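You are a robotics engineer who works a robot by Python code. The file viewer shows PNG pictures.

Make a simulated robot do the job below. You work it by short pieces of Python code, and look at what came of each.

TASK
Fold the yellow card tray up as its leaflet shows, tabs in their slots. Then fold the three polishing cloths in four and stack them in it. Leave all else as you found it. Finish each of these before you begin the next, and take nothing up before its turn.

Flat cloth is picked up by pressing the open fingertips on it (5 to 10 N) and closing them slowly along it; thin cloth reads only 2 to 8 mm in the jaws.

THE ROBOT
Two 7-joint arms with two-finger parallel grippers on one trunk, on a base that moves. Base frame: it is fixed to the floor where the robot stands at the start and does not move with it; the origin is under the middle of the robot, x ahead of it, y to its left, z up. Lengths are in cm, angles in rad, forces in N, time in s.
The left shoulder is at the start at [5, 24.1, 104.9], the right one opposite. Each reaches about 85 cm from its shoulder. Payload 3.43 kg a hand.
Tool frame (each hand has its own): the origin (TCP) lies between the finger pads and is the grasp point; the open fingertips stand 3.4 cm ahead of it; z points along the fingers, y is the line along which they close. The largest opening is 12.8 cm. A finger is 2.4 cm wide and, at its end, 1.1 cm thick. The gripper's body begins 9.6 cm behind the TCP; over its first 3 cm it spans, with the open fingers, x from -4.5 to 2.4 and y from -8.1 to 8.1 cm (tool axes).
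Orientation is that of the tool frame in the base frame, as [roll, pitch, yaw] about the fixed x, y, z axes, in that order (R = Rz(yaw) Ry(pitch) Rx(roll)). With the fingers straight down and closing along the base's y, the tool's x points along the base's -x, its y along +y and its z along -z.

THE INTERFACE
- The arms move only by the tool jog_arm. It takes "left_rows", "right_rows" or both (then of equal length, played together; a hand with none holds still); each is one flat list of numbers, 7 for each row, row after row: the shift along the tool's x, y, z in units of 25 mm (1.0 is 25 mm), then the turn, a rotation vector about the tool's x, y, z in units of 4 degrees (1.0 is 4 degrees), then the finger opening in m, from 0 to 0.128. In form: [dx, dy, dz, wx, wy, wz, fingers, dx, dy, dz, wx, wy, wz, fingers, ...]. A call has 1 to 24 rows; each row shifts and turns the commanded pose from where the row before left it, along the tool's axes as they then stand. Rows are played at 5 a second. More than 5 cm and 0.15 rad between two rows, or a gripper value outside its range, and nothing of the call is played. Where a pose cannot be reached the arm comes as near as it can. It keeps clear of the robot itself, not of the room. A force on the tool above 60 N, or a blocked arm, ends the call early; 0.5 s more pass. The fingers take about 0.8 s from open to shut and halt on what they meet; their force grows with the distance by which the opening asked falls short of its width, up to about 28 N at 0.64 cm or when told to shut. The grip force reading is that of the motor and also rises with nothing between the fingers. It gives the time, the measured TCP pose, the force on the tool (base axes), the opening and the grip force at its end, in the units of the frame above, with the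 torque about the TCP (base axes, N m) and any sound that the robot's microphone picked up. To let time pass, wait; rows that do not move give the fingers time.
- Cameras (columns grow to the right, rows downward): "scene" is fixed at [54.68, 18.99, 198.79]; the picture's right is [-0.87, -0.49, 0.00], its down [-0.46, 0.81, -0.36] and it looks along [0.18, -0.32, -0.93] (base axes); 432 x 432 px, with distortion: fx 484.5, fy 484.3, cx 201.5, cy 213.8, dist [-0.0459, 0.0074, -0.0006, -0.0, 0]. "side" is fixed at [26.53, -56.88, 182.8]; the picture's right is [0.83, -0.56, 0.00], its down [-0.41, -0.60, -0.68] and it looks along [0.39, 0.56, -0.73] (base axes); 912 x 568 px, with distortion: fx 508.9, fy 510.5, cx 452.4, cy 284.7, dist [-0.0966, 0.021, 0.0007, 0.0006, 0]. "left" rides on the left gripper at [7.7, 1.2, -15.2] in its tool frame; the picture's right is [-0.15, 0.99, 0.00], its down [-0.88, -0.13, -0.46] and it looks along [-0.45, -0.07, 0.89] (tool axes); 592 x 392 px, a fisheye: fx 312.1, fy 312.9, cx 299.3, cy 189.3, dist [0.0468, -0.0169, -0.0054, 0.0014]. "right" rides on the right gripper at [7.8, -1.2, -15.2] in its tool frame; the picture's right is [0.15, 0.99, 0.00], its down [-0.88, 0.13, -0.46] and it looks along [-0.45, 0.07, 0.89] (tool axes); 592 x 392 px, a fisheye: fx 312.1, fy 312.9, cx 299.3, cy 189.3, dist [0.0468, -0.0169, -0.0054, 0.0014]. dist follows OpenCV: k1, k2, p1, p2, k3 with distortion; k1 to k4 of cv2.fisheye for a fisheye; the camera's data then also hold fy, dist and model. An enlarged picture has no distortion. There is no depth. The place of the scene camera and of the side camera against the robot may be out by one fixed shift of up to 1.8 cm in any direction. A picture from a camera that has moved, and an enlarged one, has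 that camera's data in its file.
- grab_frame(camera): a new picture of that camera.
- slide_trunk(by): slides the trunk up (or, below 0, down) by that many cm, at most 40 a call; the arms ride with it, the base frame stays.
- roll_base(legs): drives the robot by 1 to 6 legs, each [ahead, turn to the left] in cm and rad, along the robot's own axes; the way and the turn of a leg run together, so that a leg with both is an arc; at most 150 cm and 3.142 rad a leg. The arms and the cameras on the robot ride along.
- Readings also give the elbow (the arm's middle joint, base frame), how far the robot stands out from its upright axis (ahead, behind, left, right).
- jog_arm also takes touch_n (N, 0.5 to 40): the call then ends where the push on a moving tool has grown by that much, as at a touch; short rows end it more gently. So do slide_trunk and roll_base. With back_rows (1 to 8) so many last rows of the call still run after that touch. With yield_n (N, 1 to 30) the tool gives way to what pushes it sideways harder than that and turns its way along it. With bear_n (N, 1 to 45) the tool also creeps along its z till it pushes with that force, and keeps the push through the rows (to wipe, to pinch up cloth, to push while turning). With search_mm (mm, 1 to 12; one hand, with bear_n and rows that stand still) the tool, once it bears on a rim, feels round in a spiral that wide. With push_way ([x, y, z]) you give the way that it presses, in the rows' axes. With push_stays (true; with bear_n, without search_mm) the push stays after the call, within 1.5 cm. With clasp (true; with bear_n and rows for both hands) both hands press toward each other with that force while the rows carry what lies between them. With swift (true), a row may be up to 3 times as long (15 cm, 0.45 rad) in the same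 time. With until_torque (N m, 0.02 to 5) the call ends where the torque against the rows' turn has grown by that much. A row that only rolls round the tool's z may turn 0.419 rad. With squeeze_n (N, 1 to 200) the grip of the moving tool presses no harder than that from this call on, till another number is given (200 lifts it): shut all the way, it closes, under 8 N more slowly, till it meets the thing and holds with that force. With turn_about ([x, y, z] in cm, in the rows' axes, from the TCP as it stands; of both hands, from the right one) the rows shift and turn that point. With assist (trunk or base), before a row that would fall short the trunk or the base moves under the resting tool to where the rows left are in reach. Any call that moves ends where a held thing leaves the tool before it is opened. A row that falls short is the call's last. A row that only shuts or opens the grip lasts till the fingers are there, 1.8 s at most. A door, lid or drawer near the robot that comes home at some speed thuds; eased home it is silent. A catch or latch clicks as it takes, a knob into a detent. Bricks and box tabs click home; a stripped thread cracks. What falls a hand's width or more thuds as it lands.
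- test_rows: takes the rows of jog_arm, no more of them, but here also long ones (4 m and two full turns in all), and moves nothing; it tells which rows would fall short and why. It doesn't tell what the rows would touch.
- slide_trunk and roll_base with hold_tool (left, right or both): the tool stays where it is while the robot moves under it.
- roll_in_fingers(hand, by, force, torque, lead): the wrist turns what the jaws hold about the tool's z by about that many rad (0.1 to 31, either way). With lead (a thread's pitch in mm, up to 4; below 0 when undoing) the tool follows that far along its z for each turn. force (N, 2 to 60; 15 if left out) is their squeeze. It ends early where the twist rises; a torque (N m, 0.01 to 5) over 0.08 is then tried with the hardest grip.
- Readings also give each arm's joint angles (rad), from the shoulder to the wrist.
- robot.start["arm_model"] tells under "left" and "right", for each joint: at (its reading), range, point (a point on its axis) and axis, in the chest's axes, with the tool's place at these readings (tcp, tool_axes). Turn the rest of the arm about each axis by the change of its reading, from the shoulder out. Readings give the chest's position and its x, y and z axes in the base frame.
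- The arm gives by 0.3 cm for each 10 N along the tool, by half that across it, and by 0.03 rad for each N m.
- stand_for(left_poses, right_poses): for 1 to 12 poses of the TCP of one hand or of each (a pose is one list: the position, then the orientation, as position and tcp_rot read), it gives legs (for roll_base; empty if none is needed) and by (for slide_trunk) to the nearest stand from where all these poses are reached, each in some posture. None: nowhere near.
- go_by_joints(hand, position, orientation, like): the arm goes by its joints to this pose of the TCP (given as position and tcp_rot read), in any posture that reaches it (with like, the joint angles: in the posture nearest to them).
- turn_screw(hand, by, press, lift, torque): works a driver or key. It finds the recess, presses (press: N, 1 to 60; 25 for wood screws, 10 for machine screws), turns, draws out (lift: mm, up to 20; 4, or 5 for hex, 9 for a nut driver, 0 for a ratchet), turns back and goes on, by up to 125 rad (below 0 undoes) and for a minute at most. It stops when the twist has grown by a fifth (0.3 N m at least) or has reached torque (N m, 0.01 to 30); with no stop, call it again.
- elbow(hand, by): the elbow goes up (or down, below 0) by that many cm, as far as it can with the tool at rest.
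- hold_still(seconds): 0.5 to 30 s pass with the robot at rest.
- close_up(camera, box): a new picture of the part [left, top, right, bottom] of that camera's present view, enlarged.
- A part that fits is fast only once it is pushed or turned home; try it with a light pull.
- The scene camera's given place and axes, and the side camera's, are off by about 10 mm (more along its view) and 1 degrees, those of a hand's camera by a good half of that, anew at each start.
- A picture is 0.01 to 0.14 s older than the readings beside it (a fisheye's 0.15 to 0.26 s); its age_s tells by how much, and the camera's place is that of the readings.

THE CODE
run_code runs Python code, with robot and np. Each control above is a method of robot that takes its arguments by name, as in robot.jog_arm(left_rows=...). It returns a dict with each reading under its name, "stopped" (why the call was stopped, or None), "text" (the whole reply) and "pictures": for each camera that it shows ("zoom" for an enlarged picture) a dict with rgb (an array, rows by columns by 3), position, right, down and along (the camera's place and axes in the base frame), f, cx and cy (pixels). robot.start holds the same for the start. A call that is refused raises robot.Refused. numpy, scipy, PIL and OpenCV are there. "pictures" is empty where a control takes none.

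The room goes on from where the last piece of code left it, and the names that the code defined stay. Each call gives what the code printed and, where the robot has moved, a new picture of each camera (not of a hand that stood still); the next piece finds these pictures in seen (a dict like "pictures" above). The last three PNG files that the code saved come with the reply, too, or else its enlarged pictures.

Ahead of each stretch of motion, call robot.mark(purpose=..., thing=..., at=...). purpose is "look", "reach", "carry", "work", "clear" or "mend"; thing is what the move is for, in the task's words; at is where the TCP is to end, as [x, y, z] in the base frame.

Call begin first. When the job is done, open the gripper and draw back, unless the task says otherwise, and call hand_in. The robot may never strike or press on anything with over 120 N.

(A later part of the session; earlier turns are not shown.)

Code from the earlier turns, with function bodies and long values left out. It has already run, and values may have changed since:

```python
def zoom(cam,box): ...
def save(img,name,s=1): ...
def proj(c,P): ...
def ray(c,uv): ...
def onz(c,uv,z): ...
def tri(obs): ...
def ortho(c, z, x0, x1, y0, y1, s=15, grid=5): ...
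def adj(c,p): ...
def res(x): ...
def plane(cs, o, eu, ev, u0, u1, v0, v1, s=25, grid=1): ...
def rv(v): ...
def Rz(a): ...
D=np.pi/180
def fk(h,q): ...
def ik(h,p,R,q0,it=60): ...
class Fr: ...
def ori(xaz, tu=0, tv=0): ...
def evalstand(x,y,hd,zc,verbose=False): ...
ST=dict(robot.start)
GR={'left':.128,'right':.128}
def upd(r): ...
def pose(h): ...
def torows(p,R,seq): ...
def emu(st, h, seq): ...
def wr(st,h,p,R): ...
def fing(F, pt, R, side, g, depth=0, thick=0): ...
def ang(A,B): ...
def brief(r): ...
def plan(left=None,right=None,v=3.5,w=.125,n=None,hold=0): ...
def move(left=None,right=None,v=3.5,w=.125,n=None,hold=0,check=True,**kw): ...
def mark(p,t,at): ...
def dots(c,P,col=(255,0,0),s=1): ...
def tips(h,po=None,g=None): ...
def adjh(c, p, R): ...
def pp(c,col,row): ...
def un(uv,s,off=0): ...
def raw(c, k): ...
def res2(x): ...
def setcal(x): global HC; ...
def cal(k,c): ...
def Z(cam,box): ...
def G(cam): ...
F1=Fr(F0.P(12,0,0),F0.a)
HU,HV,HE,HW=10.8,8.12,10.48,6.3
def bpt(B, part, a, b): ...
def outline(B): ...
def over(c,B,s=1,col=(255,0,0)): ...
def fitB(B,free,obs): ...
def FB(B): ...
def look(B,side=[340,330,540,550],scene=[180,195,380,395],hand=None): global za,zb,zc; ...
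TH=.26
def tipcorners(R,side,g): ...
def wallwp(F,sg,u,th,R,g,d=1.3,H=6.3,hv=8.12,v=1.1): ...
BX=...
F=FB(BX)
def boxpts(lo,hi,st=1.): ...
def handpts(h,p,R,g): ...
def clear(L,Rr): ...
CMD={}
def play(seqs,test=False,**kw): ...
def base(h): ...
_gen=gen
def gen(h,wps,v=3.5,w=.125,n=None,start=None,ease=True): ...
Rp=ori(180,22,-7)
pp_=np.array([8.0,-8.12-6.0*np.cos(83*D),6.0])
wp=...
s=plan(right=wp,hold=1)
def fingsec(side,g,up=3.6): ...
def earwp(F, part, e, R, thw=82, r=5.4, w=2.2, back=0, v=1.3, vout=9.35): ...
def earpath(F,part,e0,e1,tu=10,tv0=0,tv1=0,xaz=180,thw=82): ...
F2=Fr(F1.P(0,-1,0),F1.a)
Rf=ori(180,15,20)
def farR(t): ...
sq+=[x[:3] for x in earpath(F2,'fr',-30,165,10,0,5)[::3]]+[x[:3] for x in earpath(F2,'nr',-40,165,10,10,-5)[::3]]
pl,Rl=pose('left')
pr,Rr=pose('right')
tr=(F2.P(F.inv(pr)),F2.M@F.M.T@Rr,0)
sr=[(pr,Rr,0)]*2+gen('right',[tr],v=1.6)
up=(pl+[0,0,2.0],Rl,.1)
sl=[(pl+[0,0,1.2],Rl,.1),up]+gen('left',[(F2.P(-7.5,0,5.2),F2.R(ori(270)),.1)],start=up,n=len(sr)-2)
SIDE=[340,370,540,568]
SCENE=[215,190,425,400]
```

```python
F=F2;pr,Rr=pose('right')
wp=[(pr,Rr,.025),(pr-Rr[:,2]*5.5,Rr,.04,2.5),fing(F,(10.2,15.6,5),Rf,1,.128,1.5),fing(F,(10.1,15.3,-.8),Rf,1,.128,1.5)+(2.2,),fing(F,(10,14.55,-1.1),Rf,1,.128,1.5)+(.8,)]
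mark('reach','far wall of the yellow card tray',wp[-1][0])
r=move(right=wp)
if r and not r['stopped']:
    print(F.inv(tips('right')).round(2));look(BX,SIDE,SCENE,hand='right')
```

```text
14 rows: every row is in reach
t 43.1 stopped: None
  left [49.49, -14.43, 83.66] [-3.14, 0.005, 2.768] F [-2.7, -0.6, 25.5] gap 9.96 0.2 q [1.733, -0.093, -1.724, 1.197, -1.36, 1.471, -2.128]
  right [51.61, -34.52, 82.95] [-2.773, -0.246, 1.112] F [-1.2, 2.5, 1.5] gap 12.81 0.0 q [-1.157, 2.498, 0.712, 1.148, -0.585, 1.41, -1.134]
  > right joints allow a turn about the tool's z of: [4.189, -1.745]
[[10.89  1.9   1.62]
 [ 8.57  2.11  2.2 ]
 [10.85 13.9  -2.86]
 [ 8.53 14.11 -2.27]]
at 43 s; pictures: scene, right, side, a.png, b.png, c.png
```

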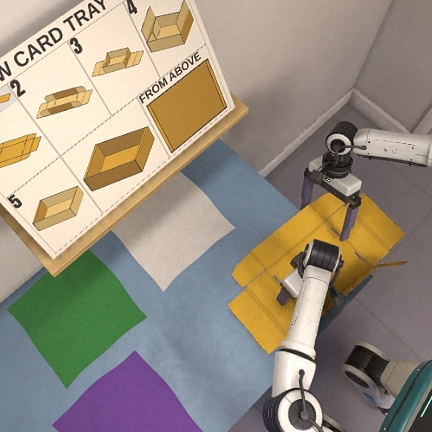

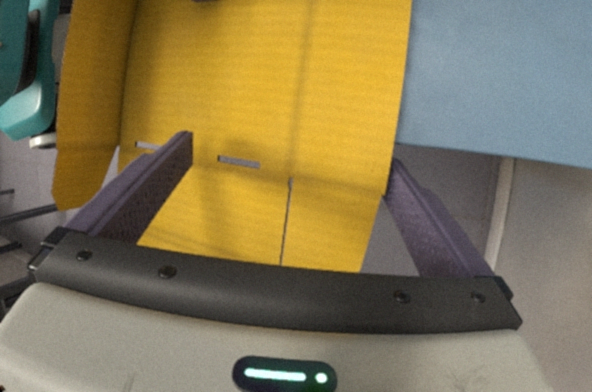

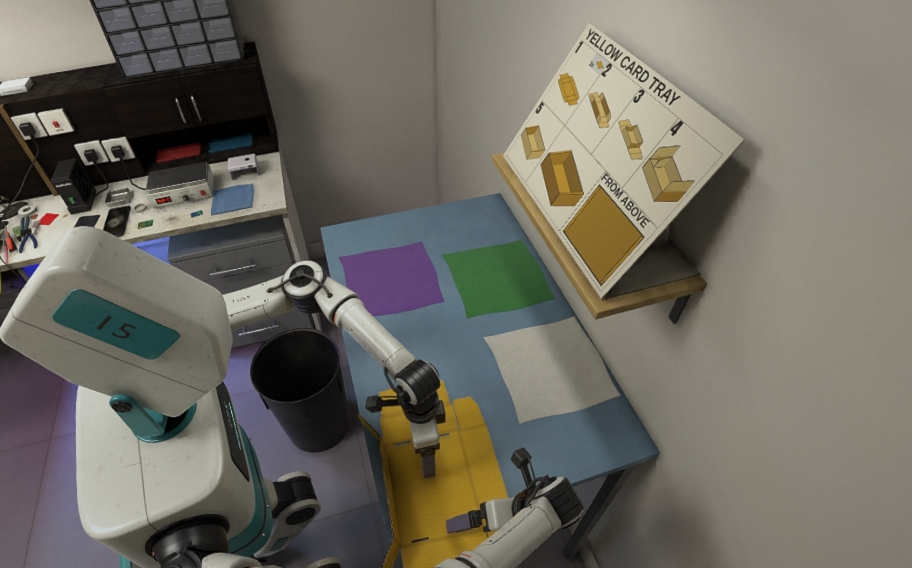

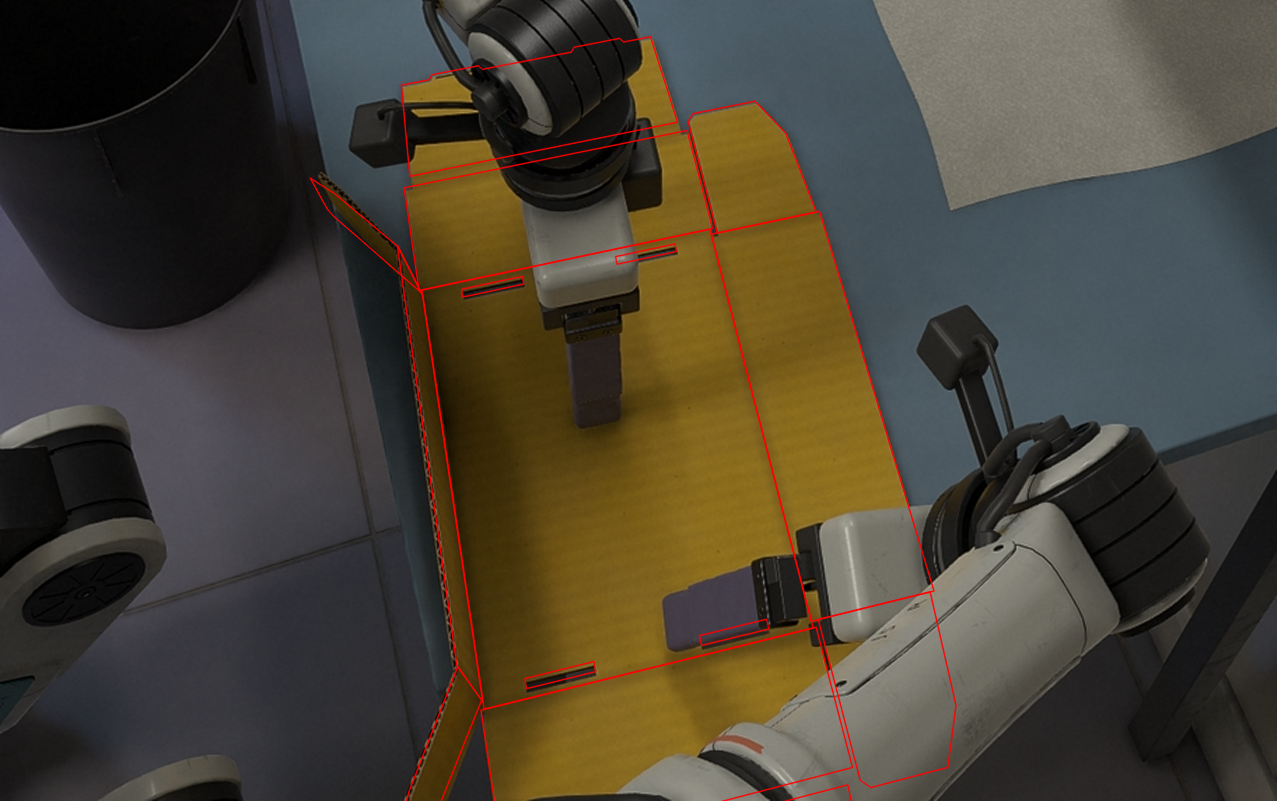

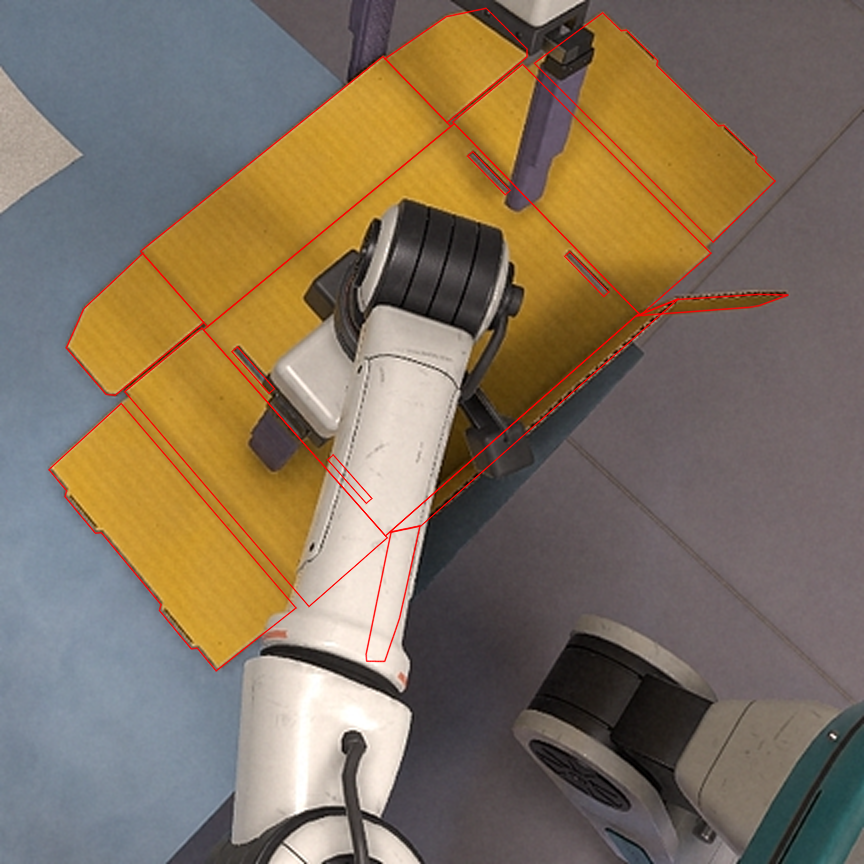

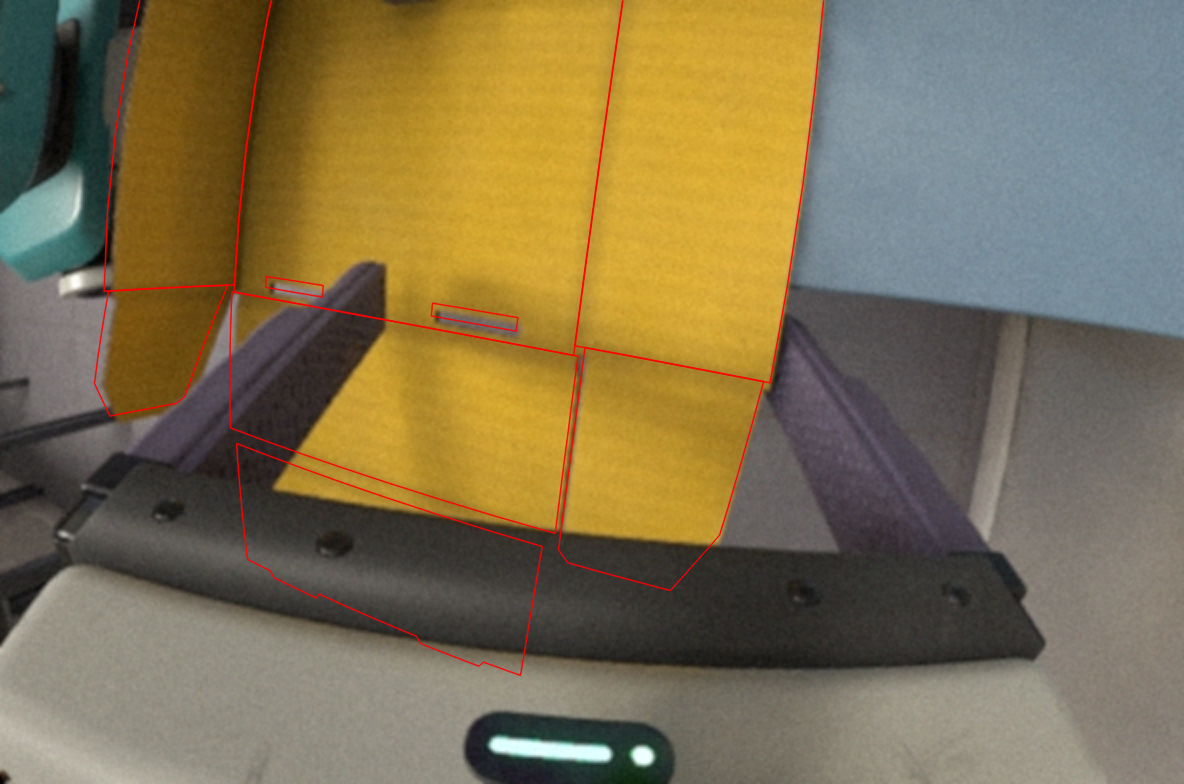

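```python
def farR(t): return ori(180,15,20+np.clip((t-70)/60,0,1)*9)
wp=[wallwp(F,1,10-1.4*np.clip((t-20)/50,0,1),t,farR(t),.128,d=1.4,v=1.1 if t<140 else .7) for t in list(range(0,151,10))+[161]]
print(F.inv(tips('right',wp[-1][:2],12.8)).round(2))
mark('work','fold up the far wall of the yellow card tray',wp[-1][0])
r=move(right=wp,hold=1)
print(F.inv(tips('right')).round(2));look(dict(BX,f=158),SIDE,SCENE,hand='right')
```

```text
[[ 9.76 -7.63  8.18]
 [ 7.44 -7.33  8.72]
 [ 9.76  3.56  1.97]
 [ 7.44  3.86  2.52]]
18 rows: every row is in reach
t 46.9 stopped: None
  left [49.48, -14.43, 83.66] [-3.14, 0.007, 2.766] F [-1.8, -1.0, 24.9] gap 9.96 0.0 q [1.733, -0.093, -1.726, 1.197, -1.36, 1.471, -2.129]
  right [43.65, -30.21, 89.18] [-2.663, -0.236, 1.075] F [2.8, -5.6, 16.9] gap 12.78 0.1 q [-0.895, 2.381, 0.665, 1.524, -0.546, 1.438, -0.918]
  > right joints allow a turn about the tool's z of: [4.014, -2.269]
[[ 9.65 -7.15  8.63]
 [ 7.33 -6.85  9.19]
 [ 9.73  4.28  2.9 ]
 [ 7.42  4.57  3.47]]
at 48 s; pictures: scene, right, side, a.png, b.png, c.png
```

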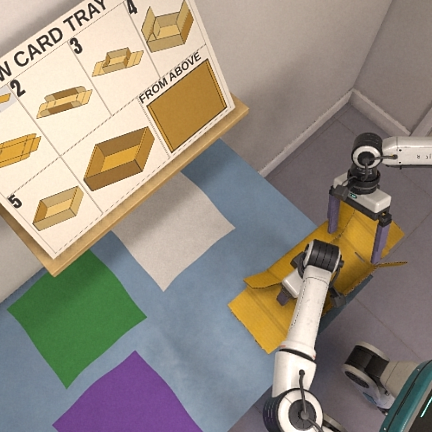

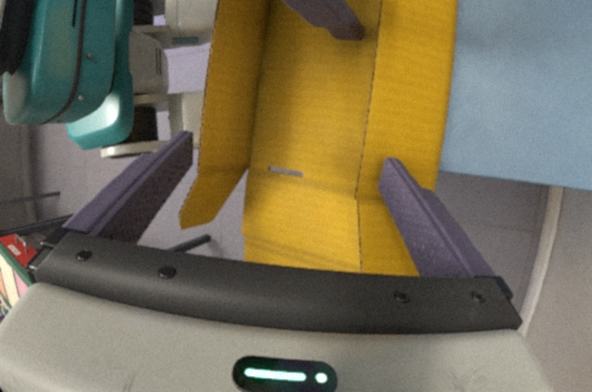

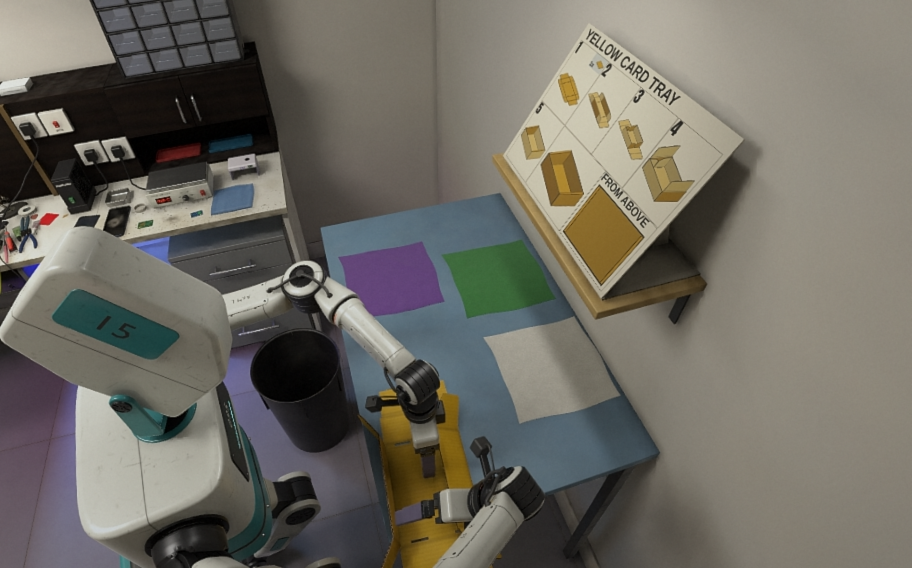

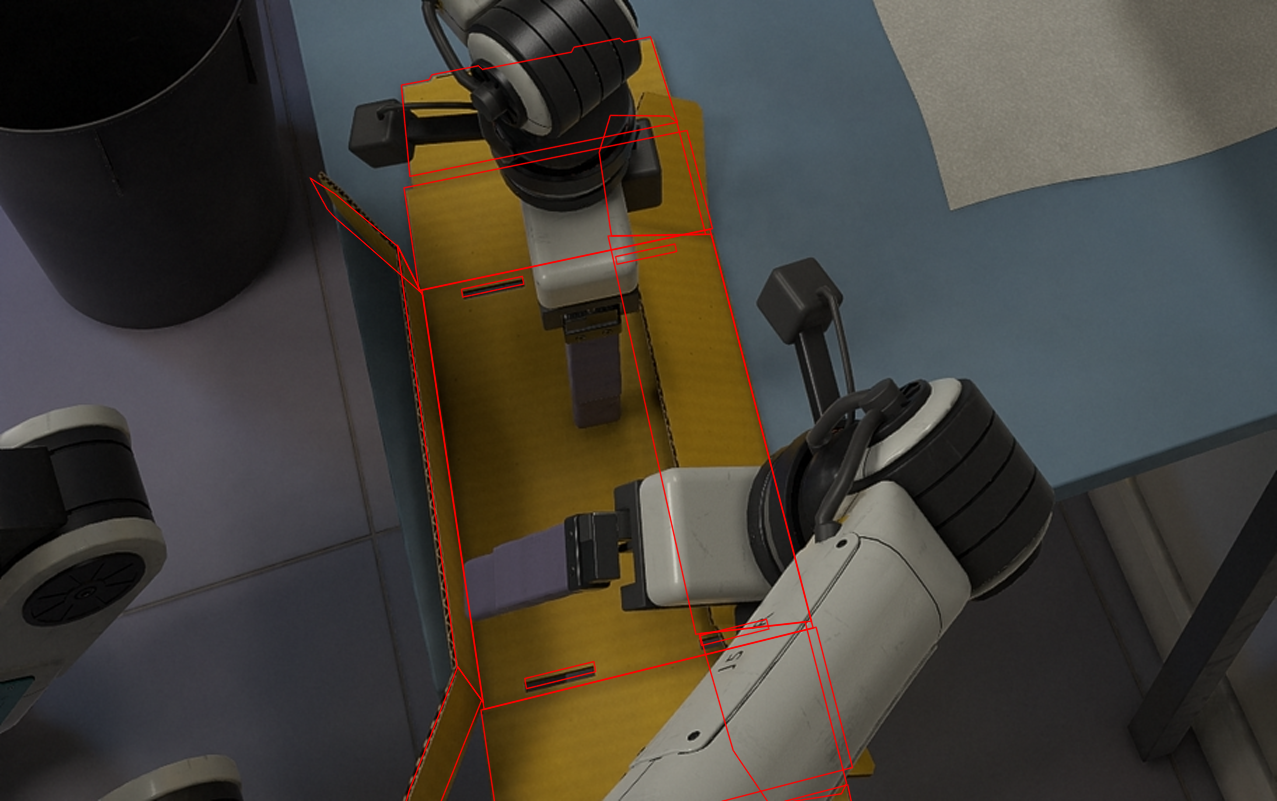

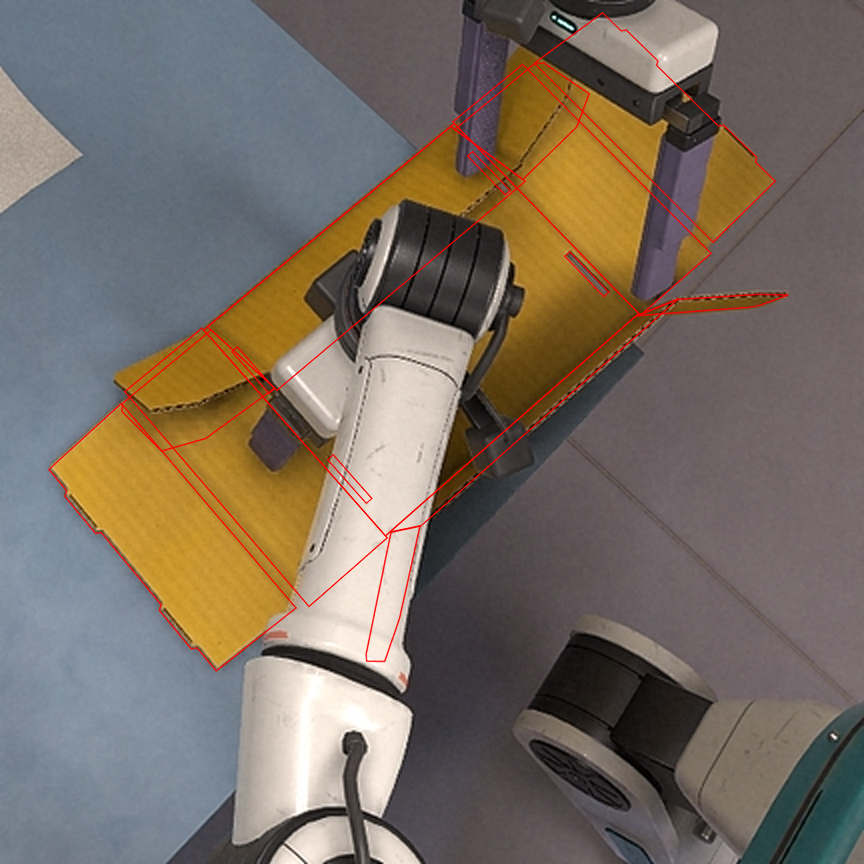

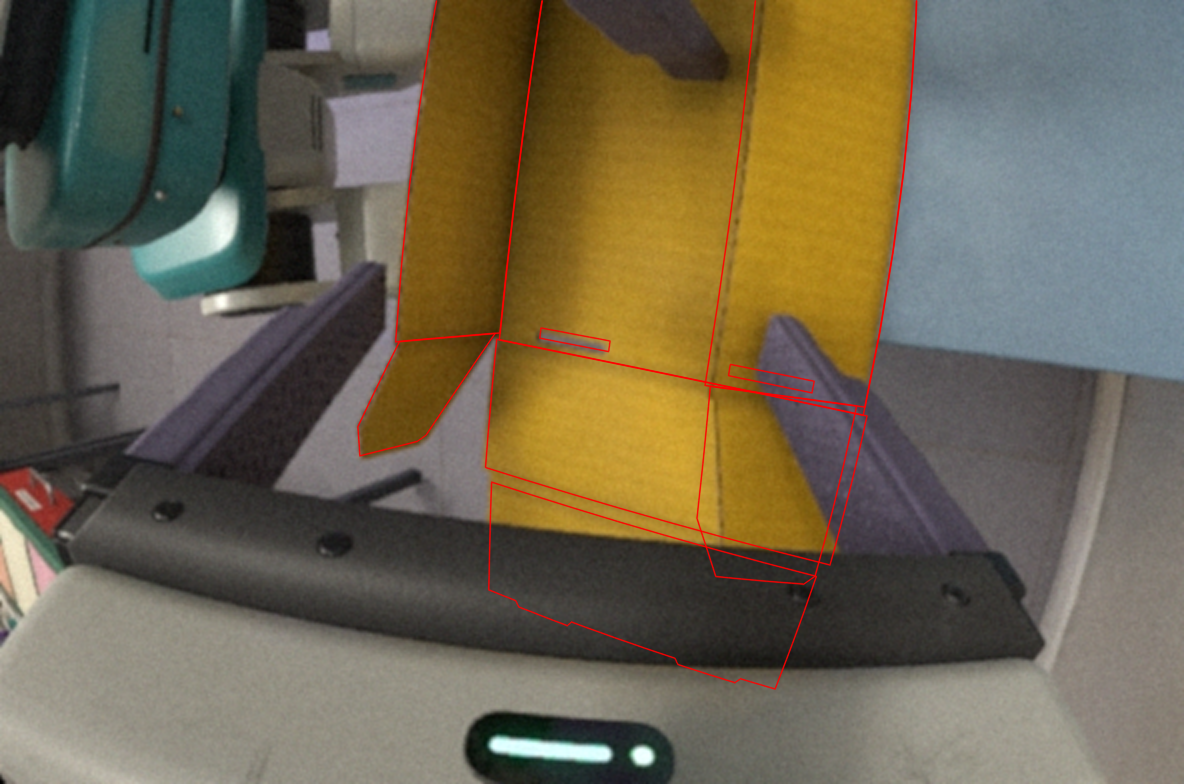

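```python
wp=[wallwp(F,1,8.6,t,farR(t),.128,d=1.4,v=.5) for t in (168,175)]
r=move(right=wp,hold=1);print(F.inv(tips('right')).round(2))
z1=Z('scene',SCENE);save(over(z1,dict(BX,f=158),2),'c.png')
```

```text
5 rows: every row is in reach
t 49.7 stopped: None
  left [49.48, -14.42, 83.66] [3.142, 0.007, 2.765] F [-1.4, 1.5, 27.3] gap 9.96 0.1 q [1.731, -0.094, -1.726, 1.194, -1.361, 1.471, -2.131]
  right [43.18, -30.02, 88.39] [-2.665, -0.234, 1.075] F [0.5, -2.0, 18.2] gap 12.72 0.1 q [-0.899, 2.37, 0.656, 1.552, -0.557, 1.414, -0.915]
  > right joints allow a turn about the tool's z of: [4.014, -2.094]
[[ 9.64 -7.63  7.81]
 [ 7.32 -7.33  8.37]
 [ 9.74  3.75  2.13]
 [ 7.42  4.05  2.69]]
at 50 s; pictures: scene, right, side, c.png
```

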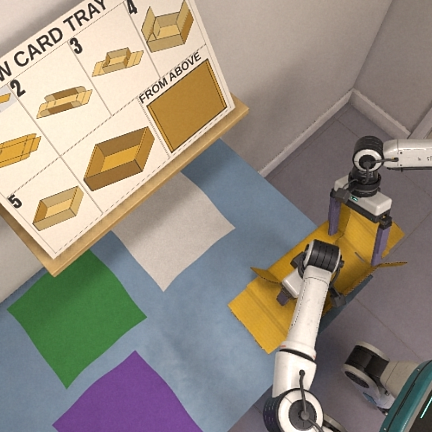

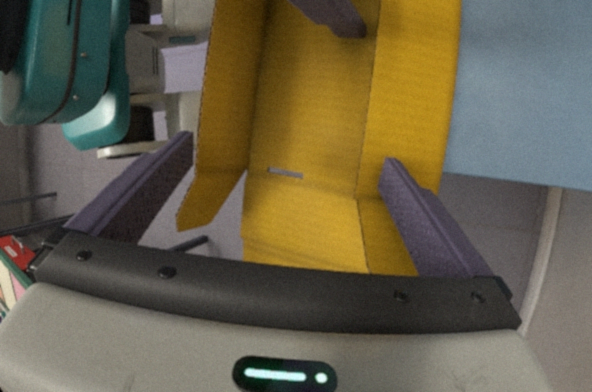

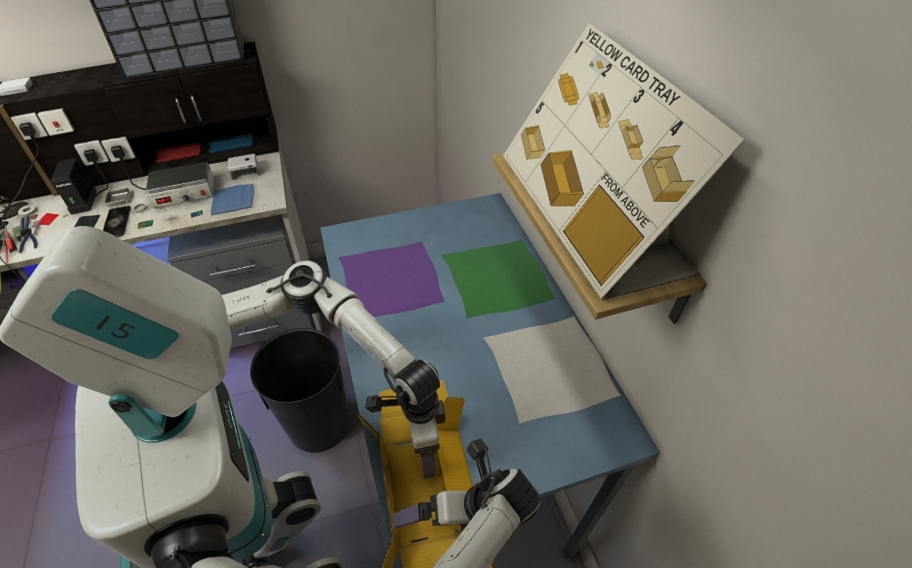

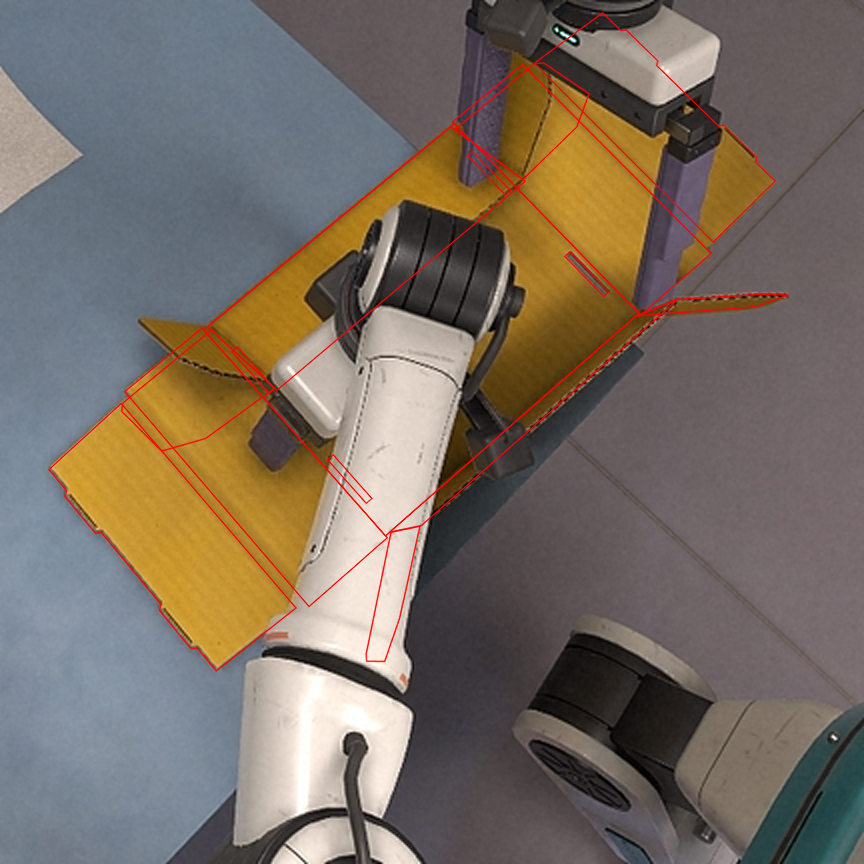

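```python
wp=[wallwp(F,1,8.6,t,farR(120),.128,d=1.4,v=1.5) for t in (150,130,110,90,75)]
e0=earwp(F,'fr',-32,ori(180,10,3),80,back=1.2)
wp+=[fing(F,(9.5,11.2,8.2),farR(100),1,.115)+(2.2,),(e0[0]+[0,0,5.6],e0[1],0)]
mark('reach','far right ear of the yellow card tray',wp[-1][0])
r=move(right=wp)
BX.update(f=80,fr=-28,fl=-28);look(BX,SIDE,SCENE,hand='right')
```

```text
12 rows: every row is in reach
t 53.3 stopped: None
  left [49.49, -14.42, 83.66] [-3.14, 0.005, 2.766] F [-2.6, 1.9, 27.6] gap 9.96 0.2 q [1.733, -0.093, -1.724, 1.196, -1.36, 1.473, -2.131]
  right [55.86, -39.6, 91.37] [-3.091, -0.176, 1.189] F [-1.8, 1.4, 1.3] gap 0.0 21.5 q [-0.935, 2.487, 0.672, 1.157, -0.737, 1.358, -1.138]
  > right joints allow a turn about the tool's z of: [4.189, -1.92]
at 53 s; pictures: scene, right, side, a.png, b.png, c.png
```

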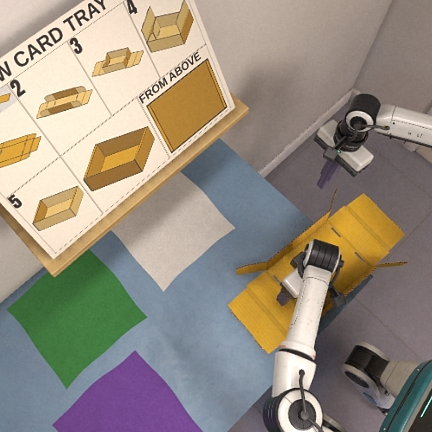

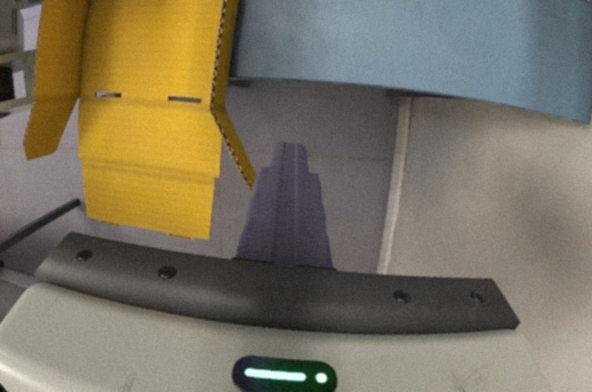

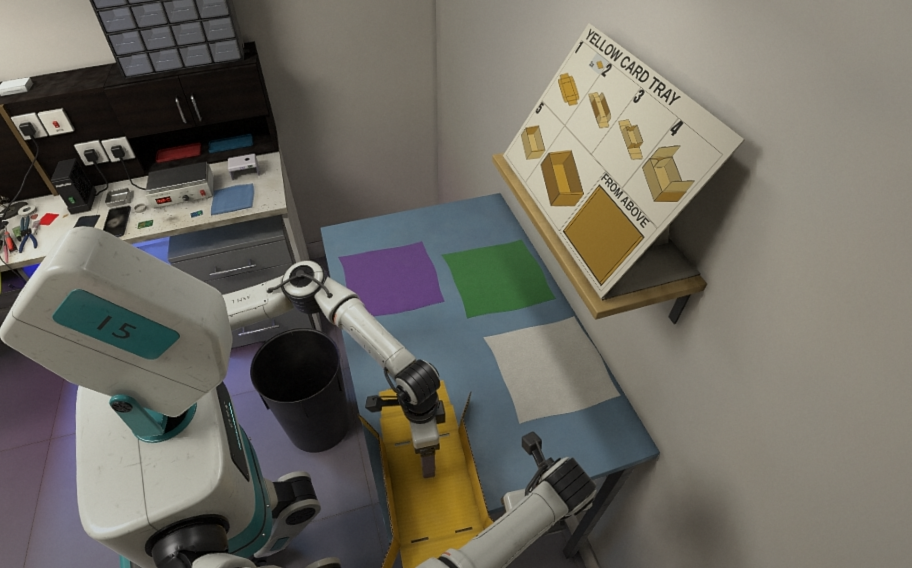

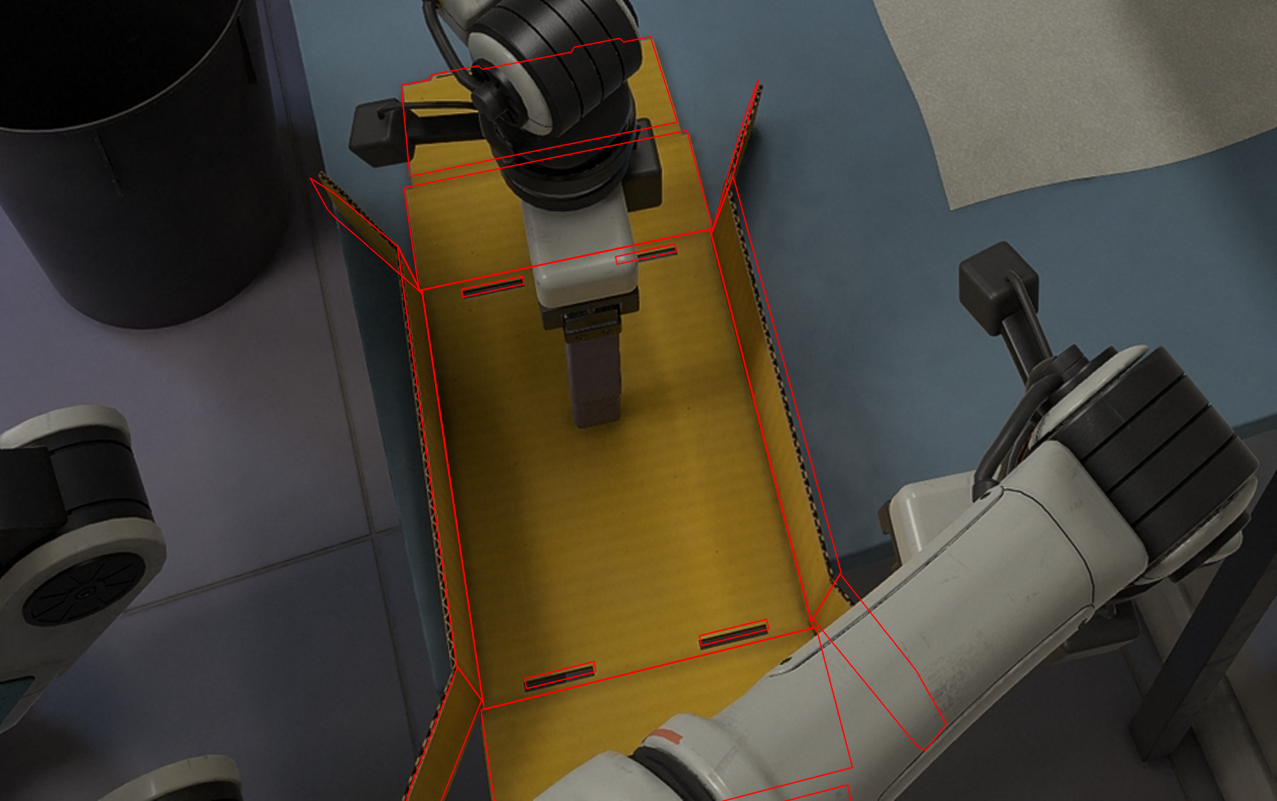

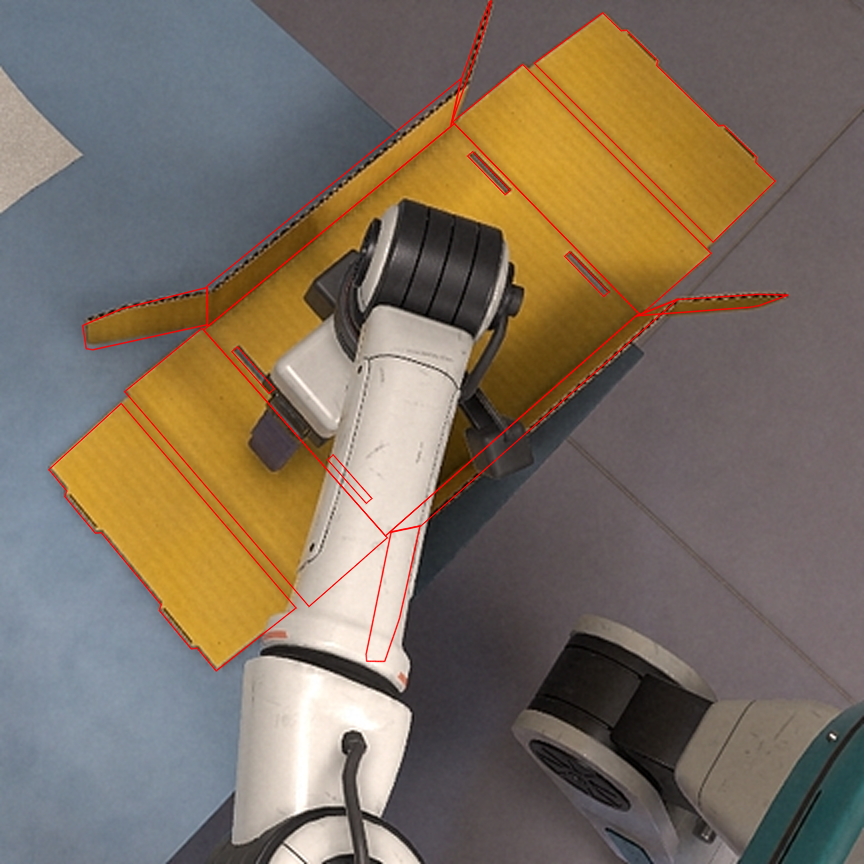

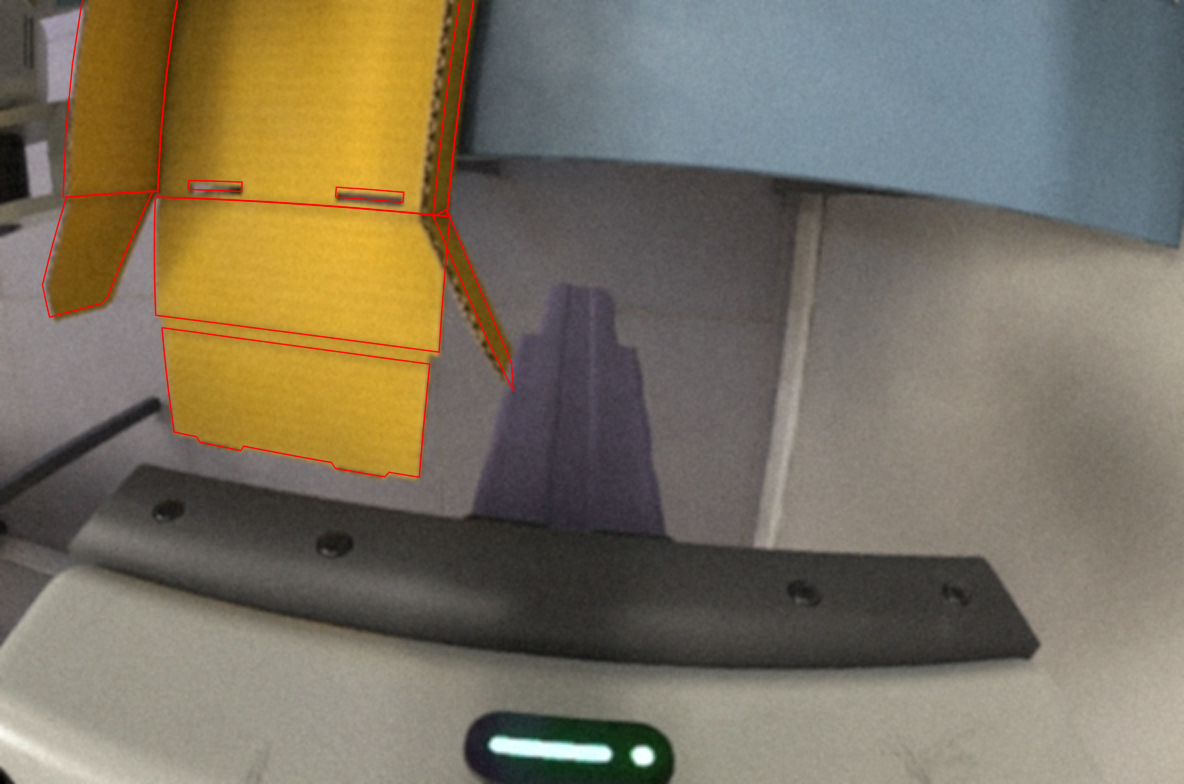

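```python
BX.update(f=83)
def earwp(F,part,e,R,thw=83,r=5.2,w=2.2,back=0,v=1.4,vout=8.9,gmin=0):
    sg=1 if part[0]=='f' else -1;su=1 if part[1]=='r' else -1;t=thw*D;E=e*D
    up=np.array([0,sg*np.cos(t),np.sin(t)]);inw=np.array([0,-sg*np.sin(t),np.cos(t)]);U=np.array([su,0,0.])
    d=U*np.cos(E)+inw*np.sin(E);n=U*np.sin(E)-inw*np.cos(E)
    side=int(np.sign(-sg*R[1,1]));Q=np.array([su*HE,sg*HV,0])+d*r;Q=Q+up*(w-Q[2])/up[2]
    c0=np.array([0,side*.5,3.4]);sec=(fingsec(side,0)-c0)@R.T
    c=Q+n*(TH/2+back-(sec@n).min());c[2]=w
    pad=c-R@[0,side*.5,0];g=max(gmin,(vout-sg*pad[1])/100)
    return fing(F,pad,R,side,g)+(v,)
def earfold(F,part,e0,e1,tv0,xaz=180,tu=13):
    sg=1 if part[0]=='f' else -1;su=1 if part[1]=='r' else -1;wp=[]
    def R(e): return ori(xaz,su*tu,tv0+(sg*6-tv0)*np.clip((e-e0)/(100-e0),0,1))
    def gm(e): return float(np.interp(e,[e0,50,100,125],[0,.066,.066,0]))
    wp.append(earwp(F,part,e0,R(e0),back=.9,v=2.2))
    for e in list(np.arange(e0+10,e1-5,15))+[e1]: wp.append(earwp(F,part,e,R(e),gmin=gm(e),v=1.5 if e<130 else 1))
    out=[earwp(F,part,e,R(e),w=w,vout=9.5,v=1.8) for e,w in((145,2.6),(120,4),(100,7.6))]
    return wp,out
wp,out=earfold(F,'fr',-30,168,3)
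for x in wp+out:print(F.inv(x[0]).round(1),round(x[2],3),clear(pose('left')+(.1,),x))
mark('work','fold in the far right ear of the yellow card tray',wp[-1][0])
r=move(right=wp,hold=1)
look(dict(BX,fr=168),SIDE,SCENE,hand='right')
```

```text
[14.2 14.3  5.5] 0 11.6
[15.5 13.1  5.5] 0.008 11.7
[16.3 12.1  5.4] 0.021 11.8
[16.6 11.2  5.4] 0.033 11.7
[16.5 10.4  5.3] 0.045 11.4
[16.   9.6  5.2] 0.058 10.7
[15.4  9.   5.2] 0.066 10.0
[14.3  8.   5.1] 0.066 9.0
[13.   7.4  5.1] 0.066 7.7
[11.7  7.1  5.1] 0.066 6.4
[10.3  6.6  5.2] 0.053 5.0
[8.9 6.8 5.2] 0.049 4.1
[7.7 7.2 5.2] 0.04 3.8
[6.7 7.9 5.3] 0.027 4.1
[6.3 8.3 5.3] 0.019 4.3
[7.7 7.6 5.6] 0.045 4.2
[9.8 7.  6.9] 0.056 5.8
[11.7  7.2 10.6] 0.053 8.7
18 rows: every row is in reach
t 57.5 stopped: None
  left [49.49, -14.42, 83.66] [-3.14, 0.005, 2.766] F [-2.7, -0.9, 25.4] gap 9.96 0.0 q [1.733, -0.093, -1.724, 1.197, -1.36, 1.471, -2.129]
  right [52.31, -30.19, 85.44] [-3.033, -0.222, 1.181] F [-2.8, 3.0, 1.0] gap 1.95 0.6 q [-0.948, 2.492, 0.675, 1.494, -0.747, 1.122, -0.915]
  > right joints allow a turn about the tool's z of: [4.014, -2.094]
at 57 s; pictures: scene, right, side, a.png, b.png, c.png
```

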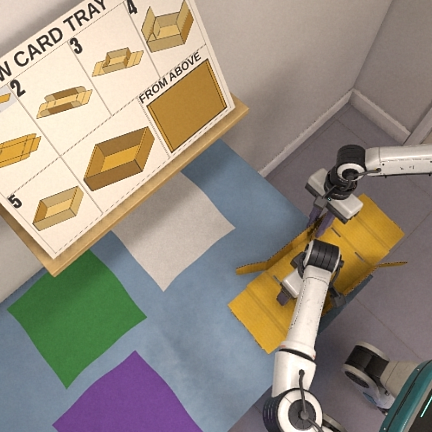

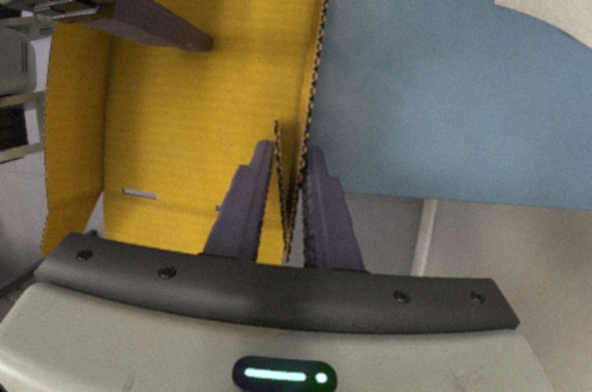

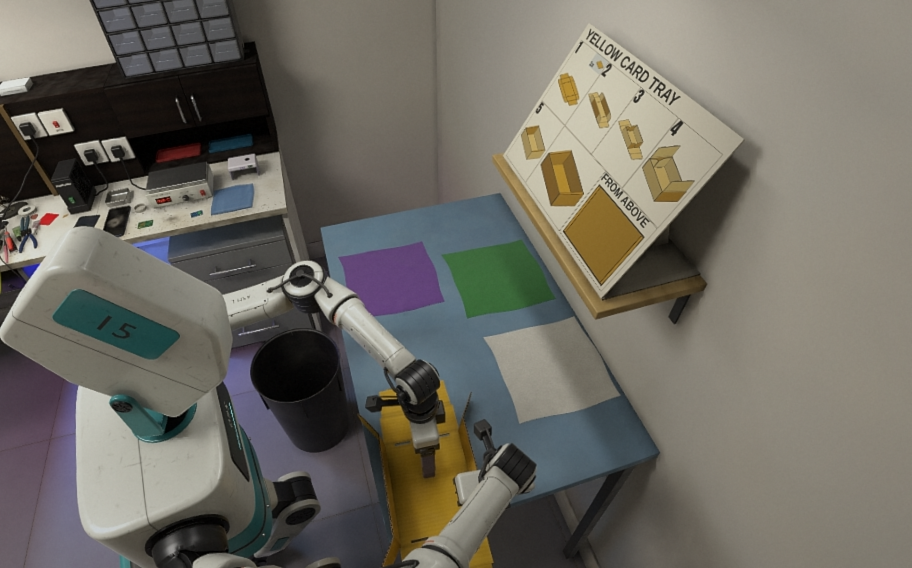

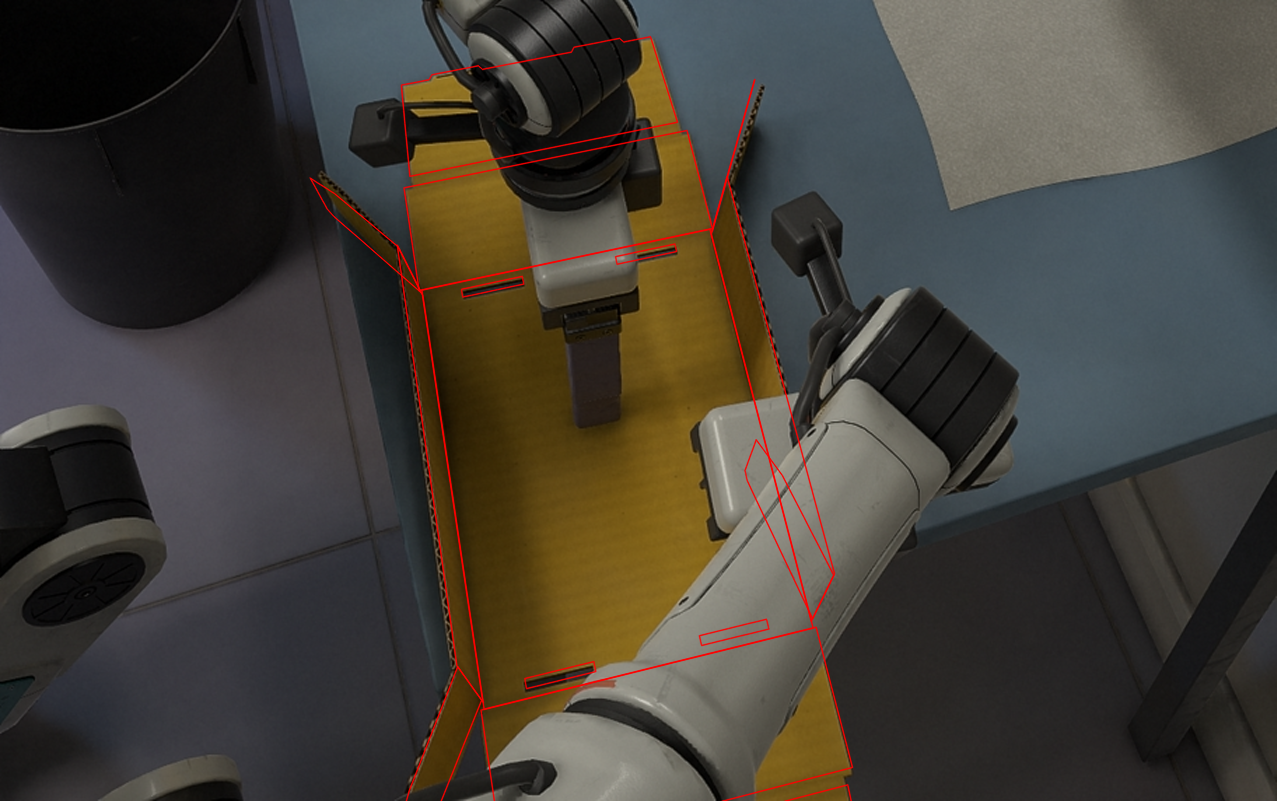

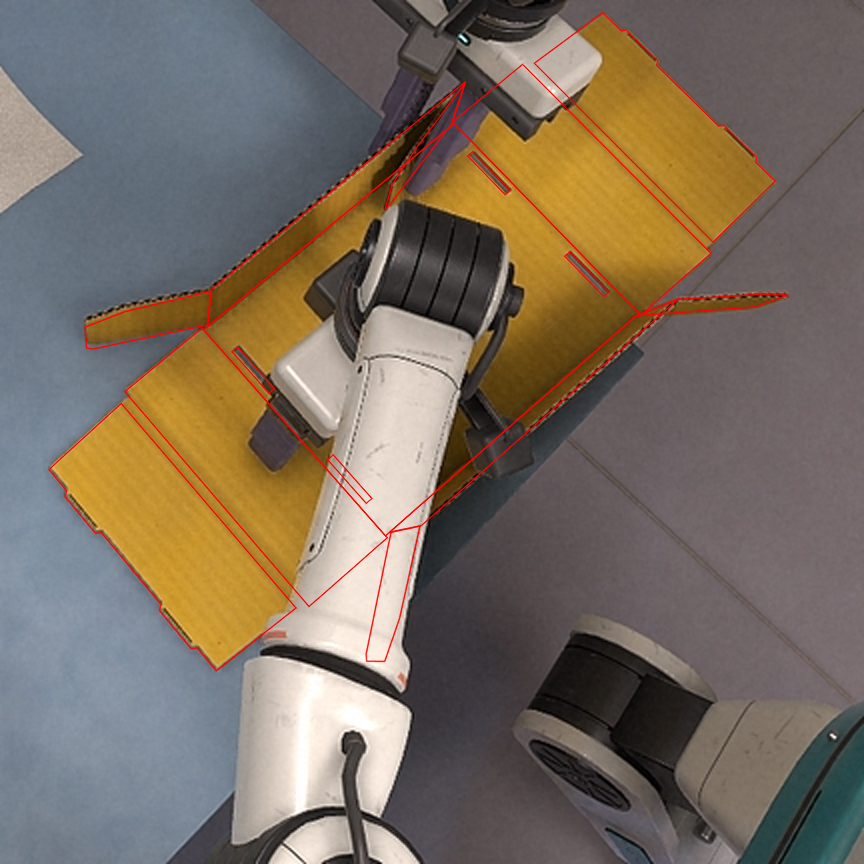

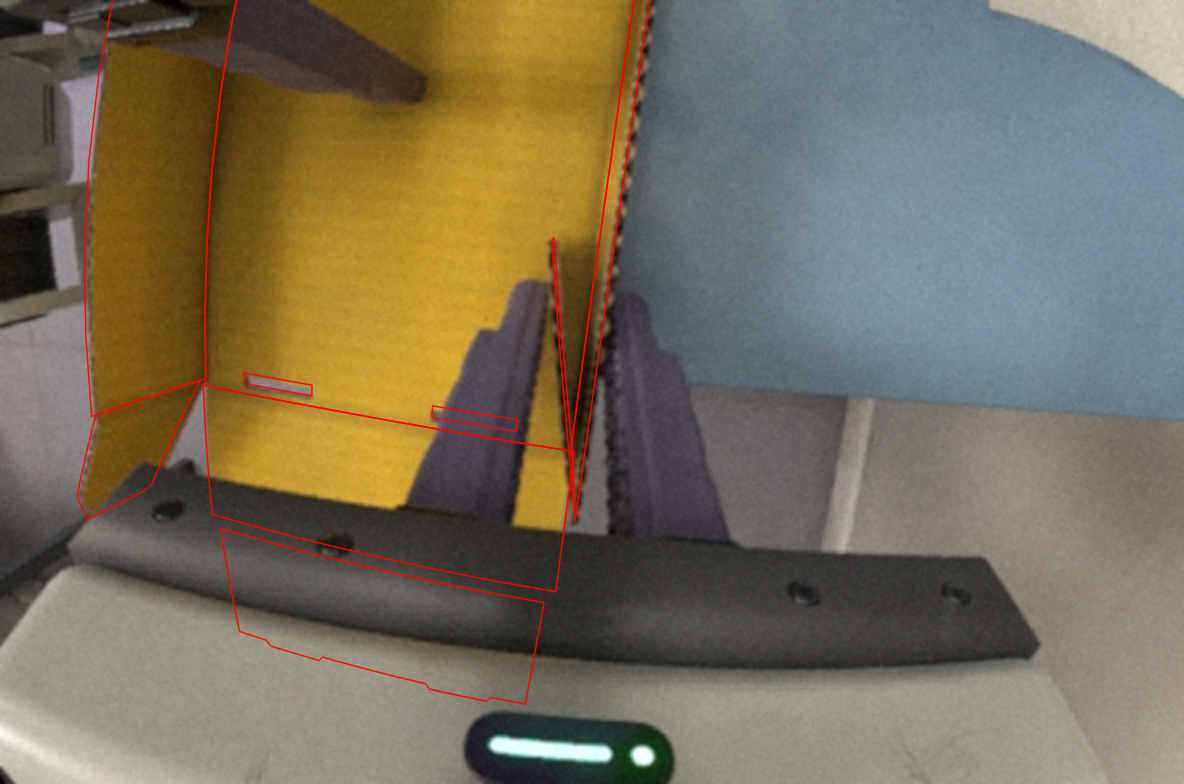

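```python
wpn,outn=earfold(F,'nr',-36,168,10)
pre=(wpn[0][0]+[0,0,5.6],wpn[0][1],0)
mark('reach','near right ear of the yellow card tray',pre[0])
r=move(right=out+[(F.P(13,2,12),F.R(ori(180,13,8)),.03),pre])
BX.update(fr=85);look(BX,SIDE,SCENE,hand='right')
```

```text
12 rows: every row is in reach
t 60.9 stopped: None
  left [49.49, -14.43, 83.66] [-3.14, 0.005, 2.765] F [-2.9, -0.5, 26.9] gap 9.96 0.0 q [1.733, -0.093, -1.724, 1.197, -1.36, 1.471, -2.131]
  right [28.65, -28.53, 91.46] [-2.967, -0.227, 1.159] F [0.5, 1.7, 2.2] gap 0.0 22.0 q [-0.197, 1.908, 0.44, 2.347, -0.92, 1.368, -0.466]
  > right joints allow a turn about the tool's z of: [4.014, -2.618]
at 61 s; pictures: scene, right, side, a.png, b.png, c.png
```

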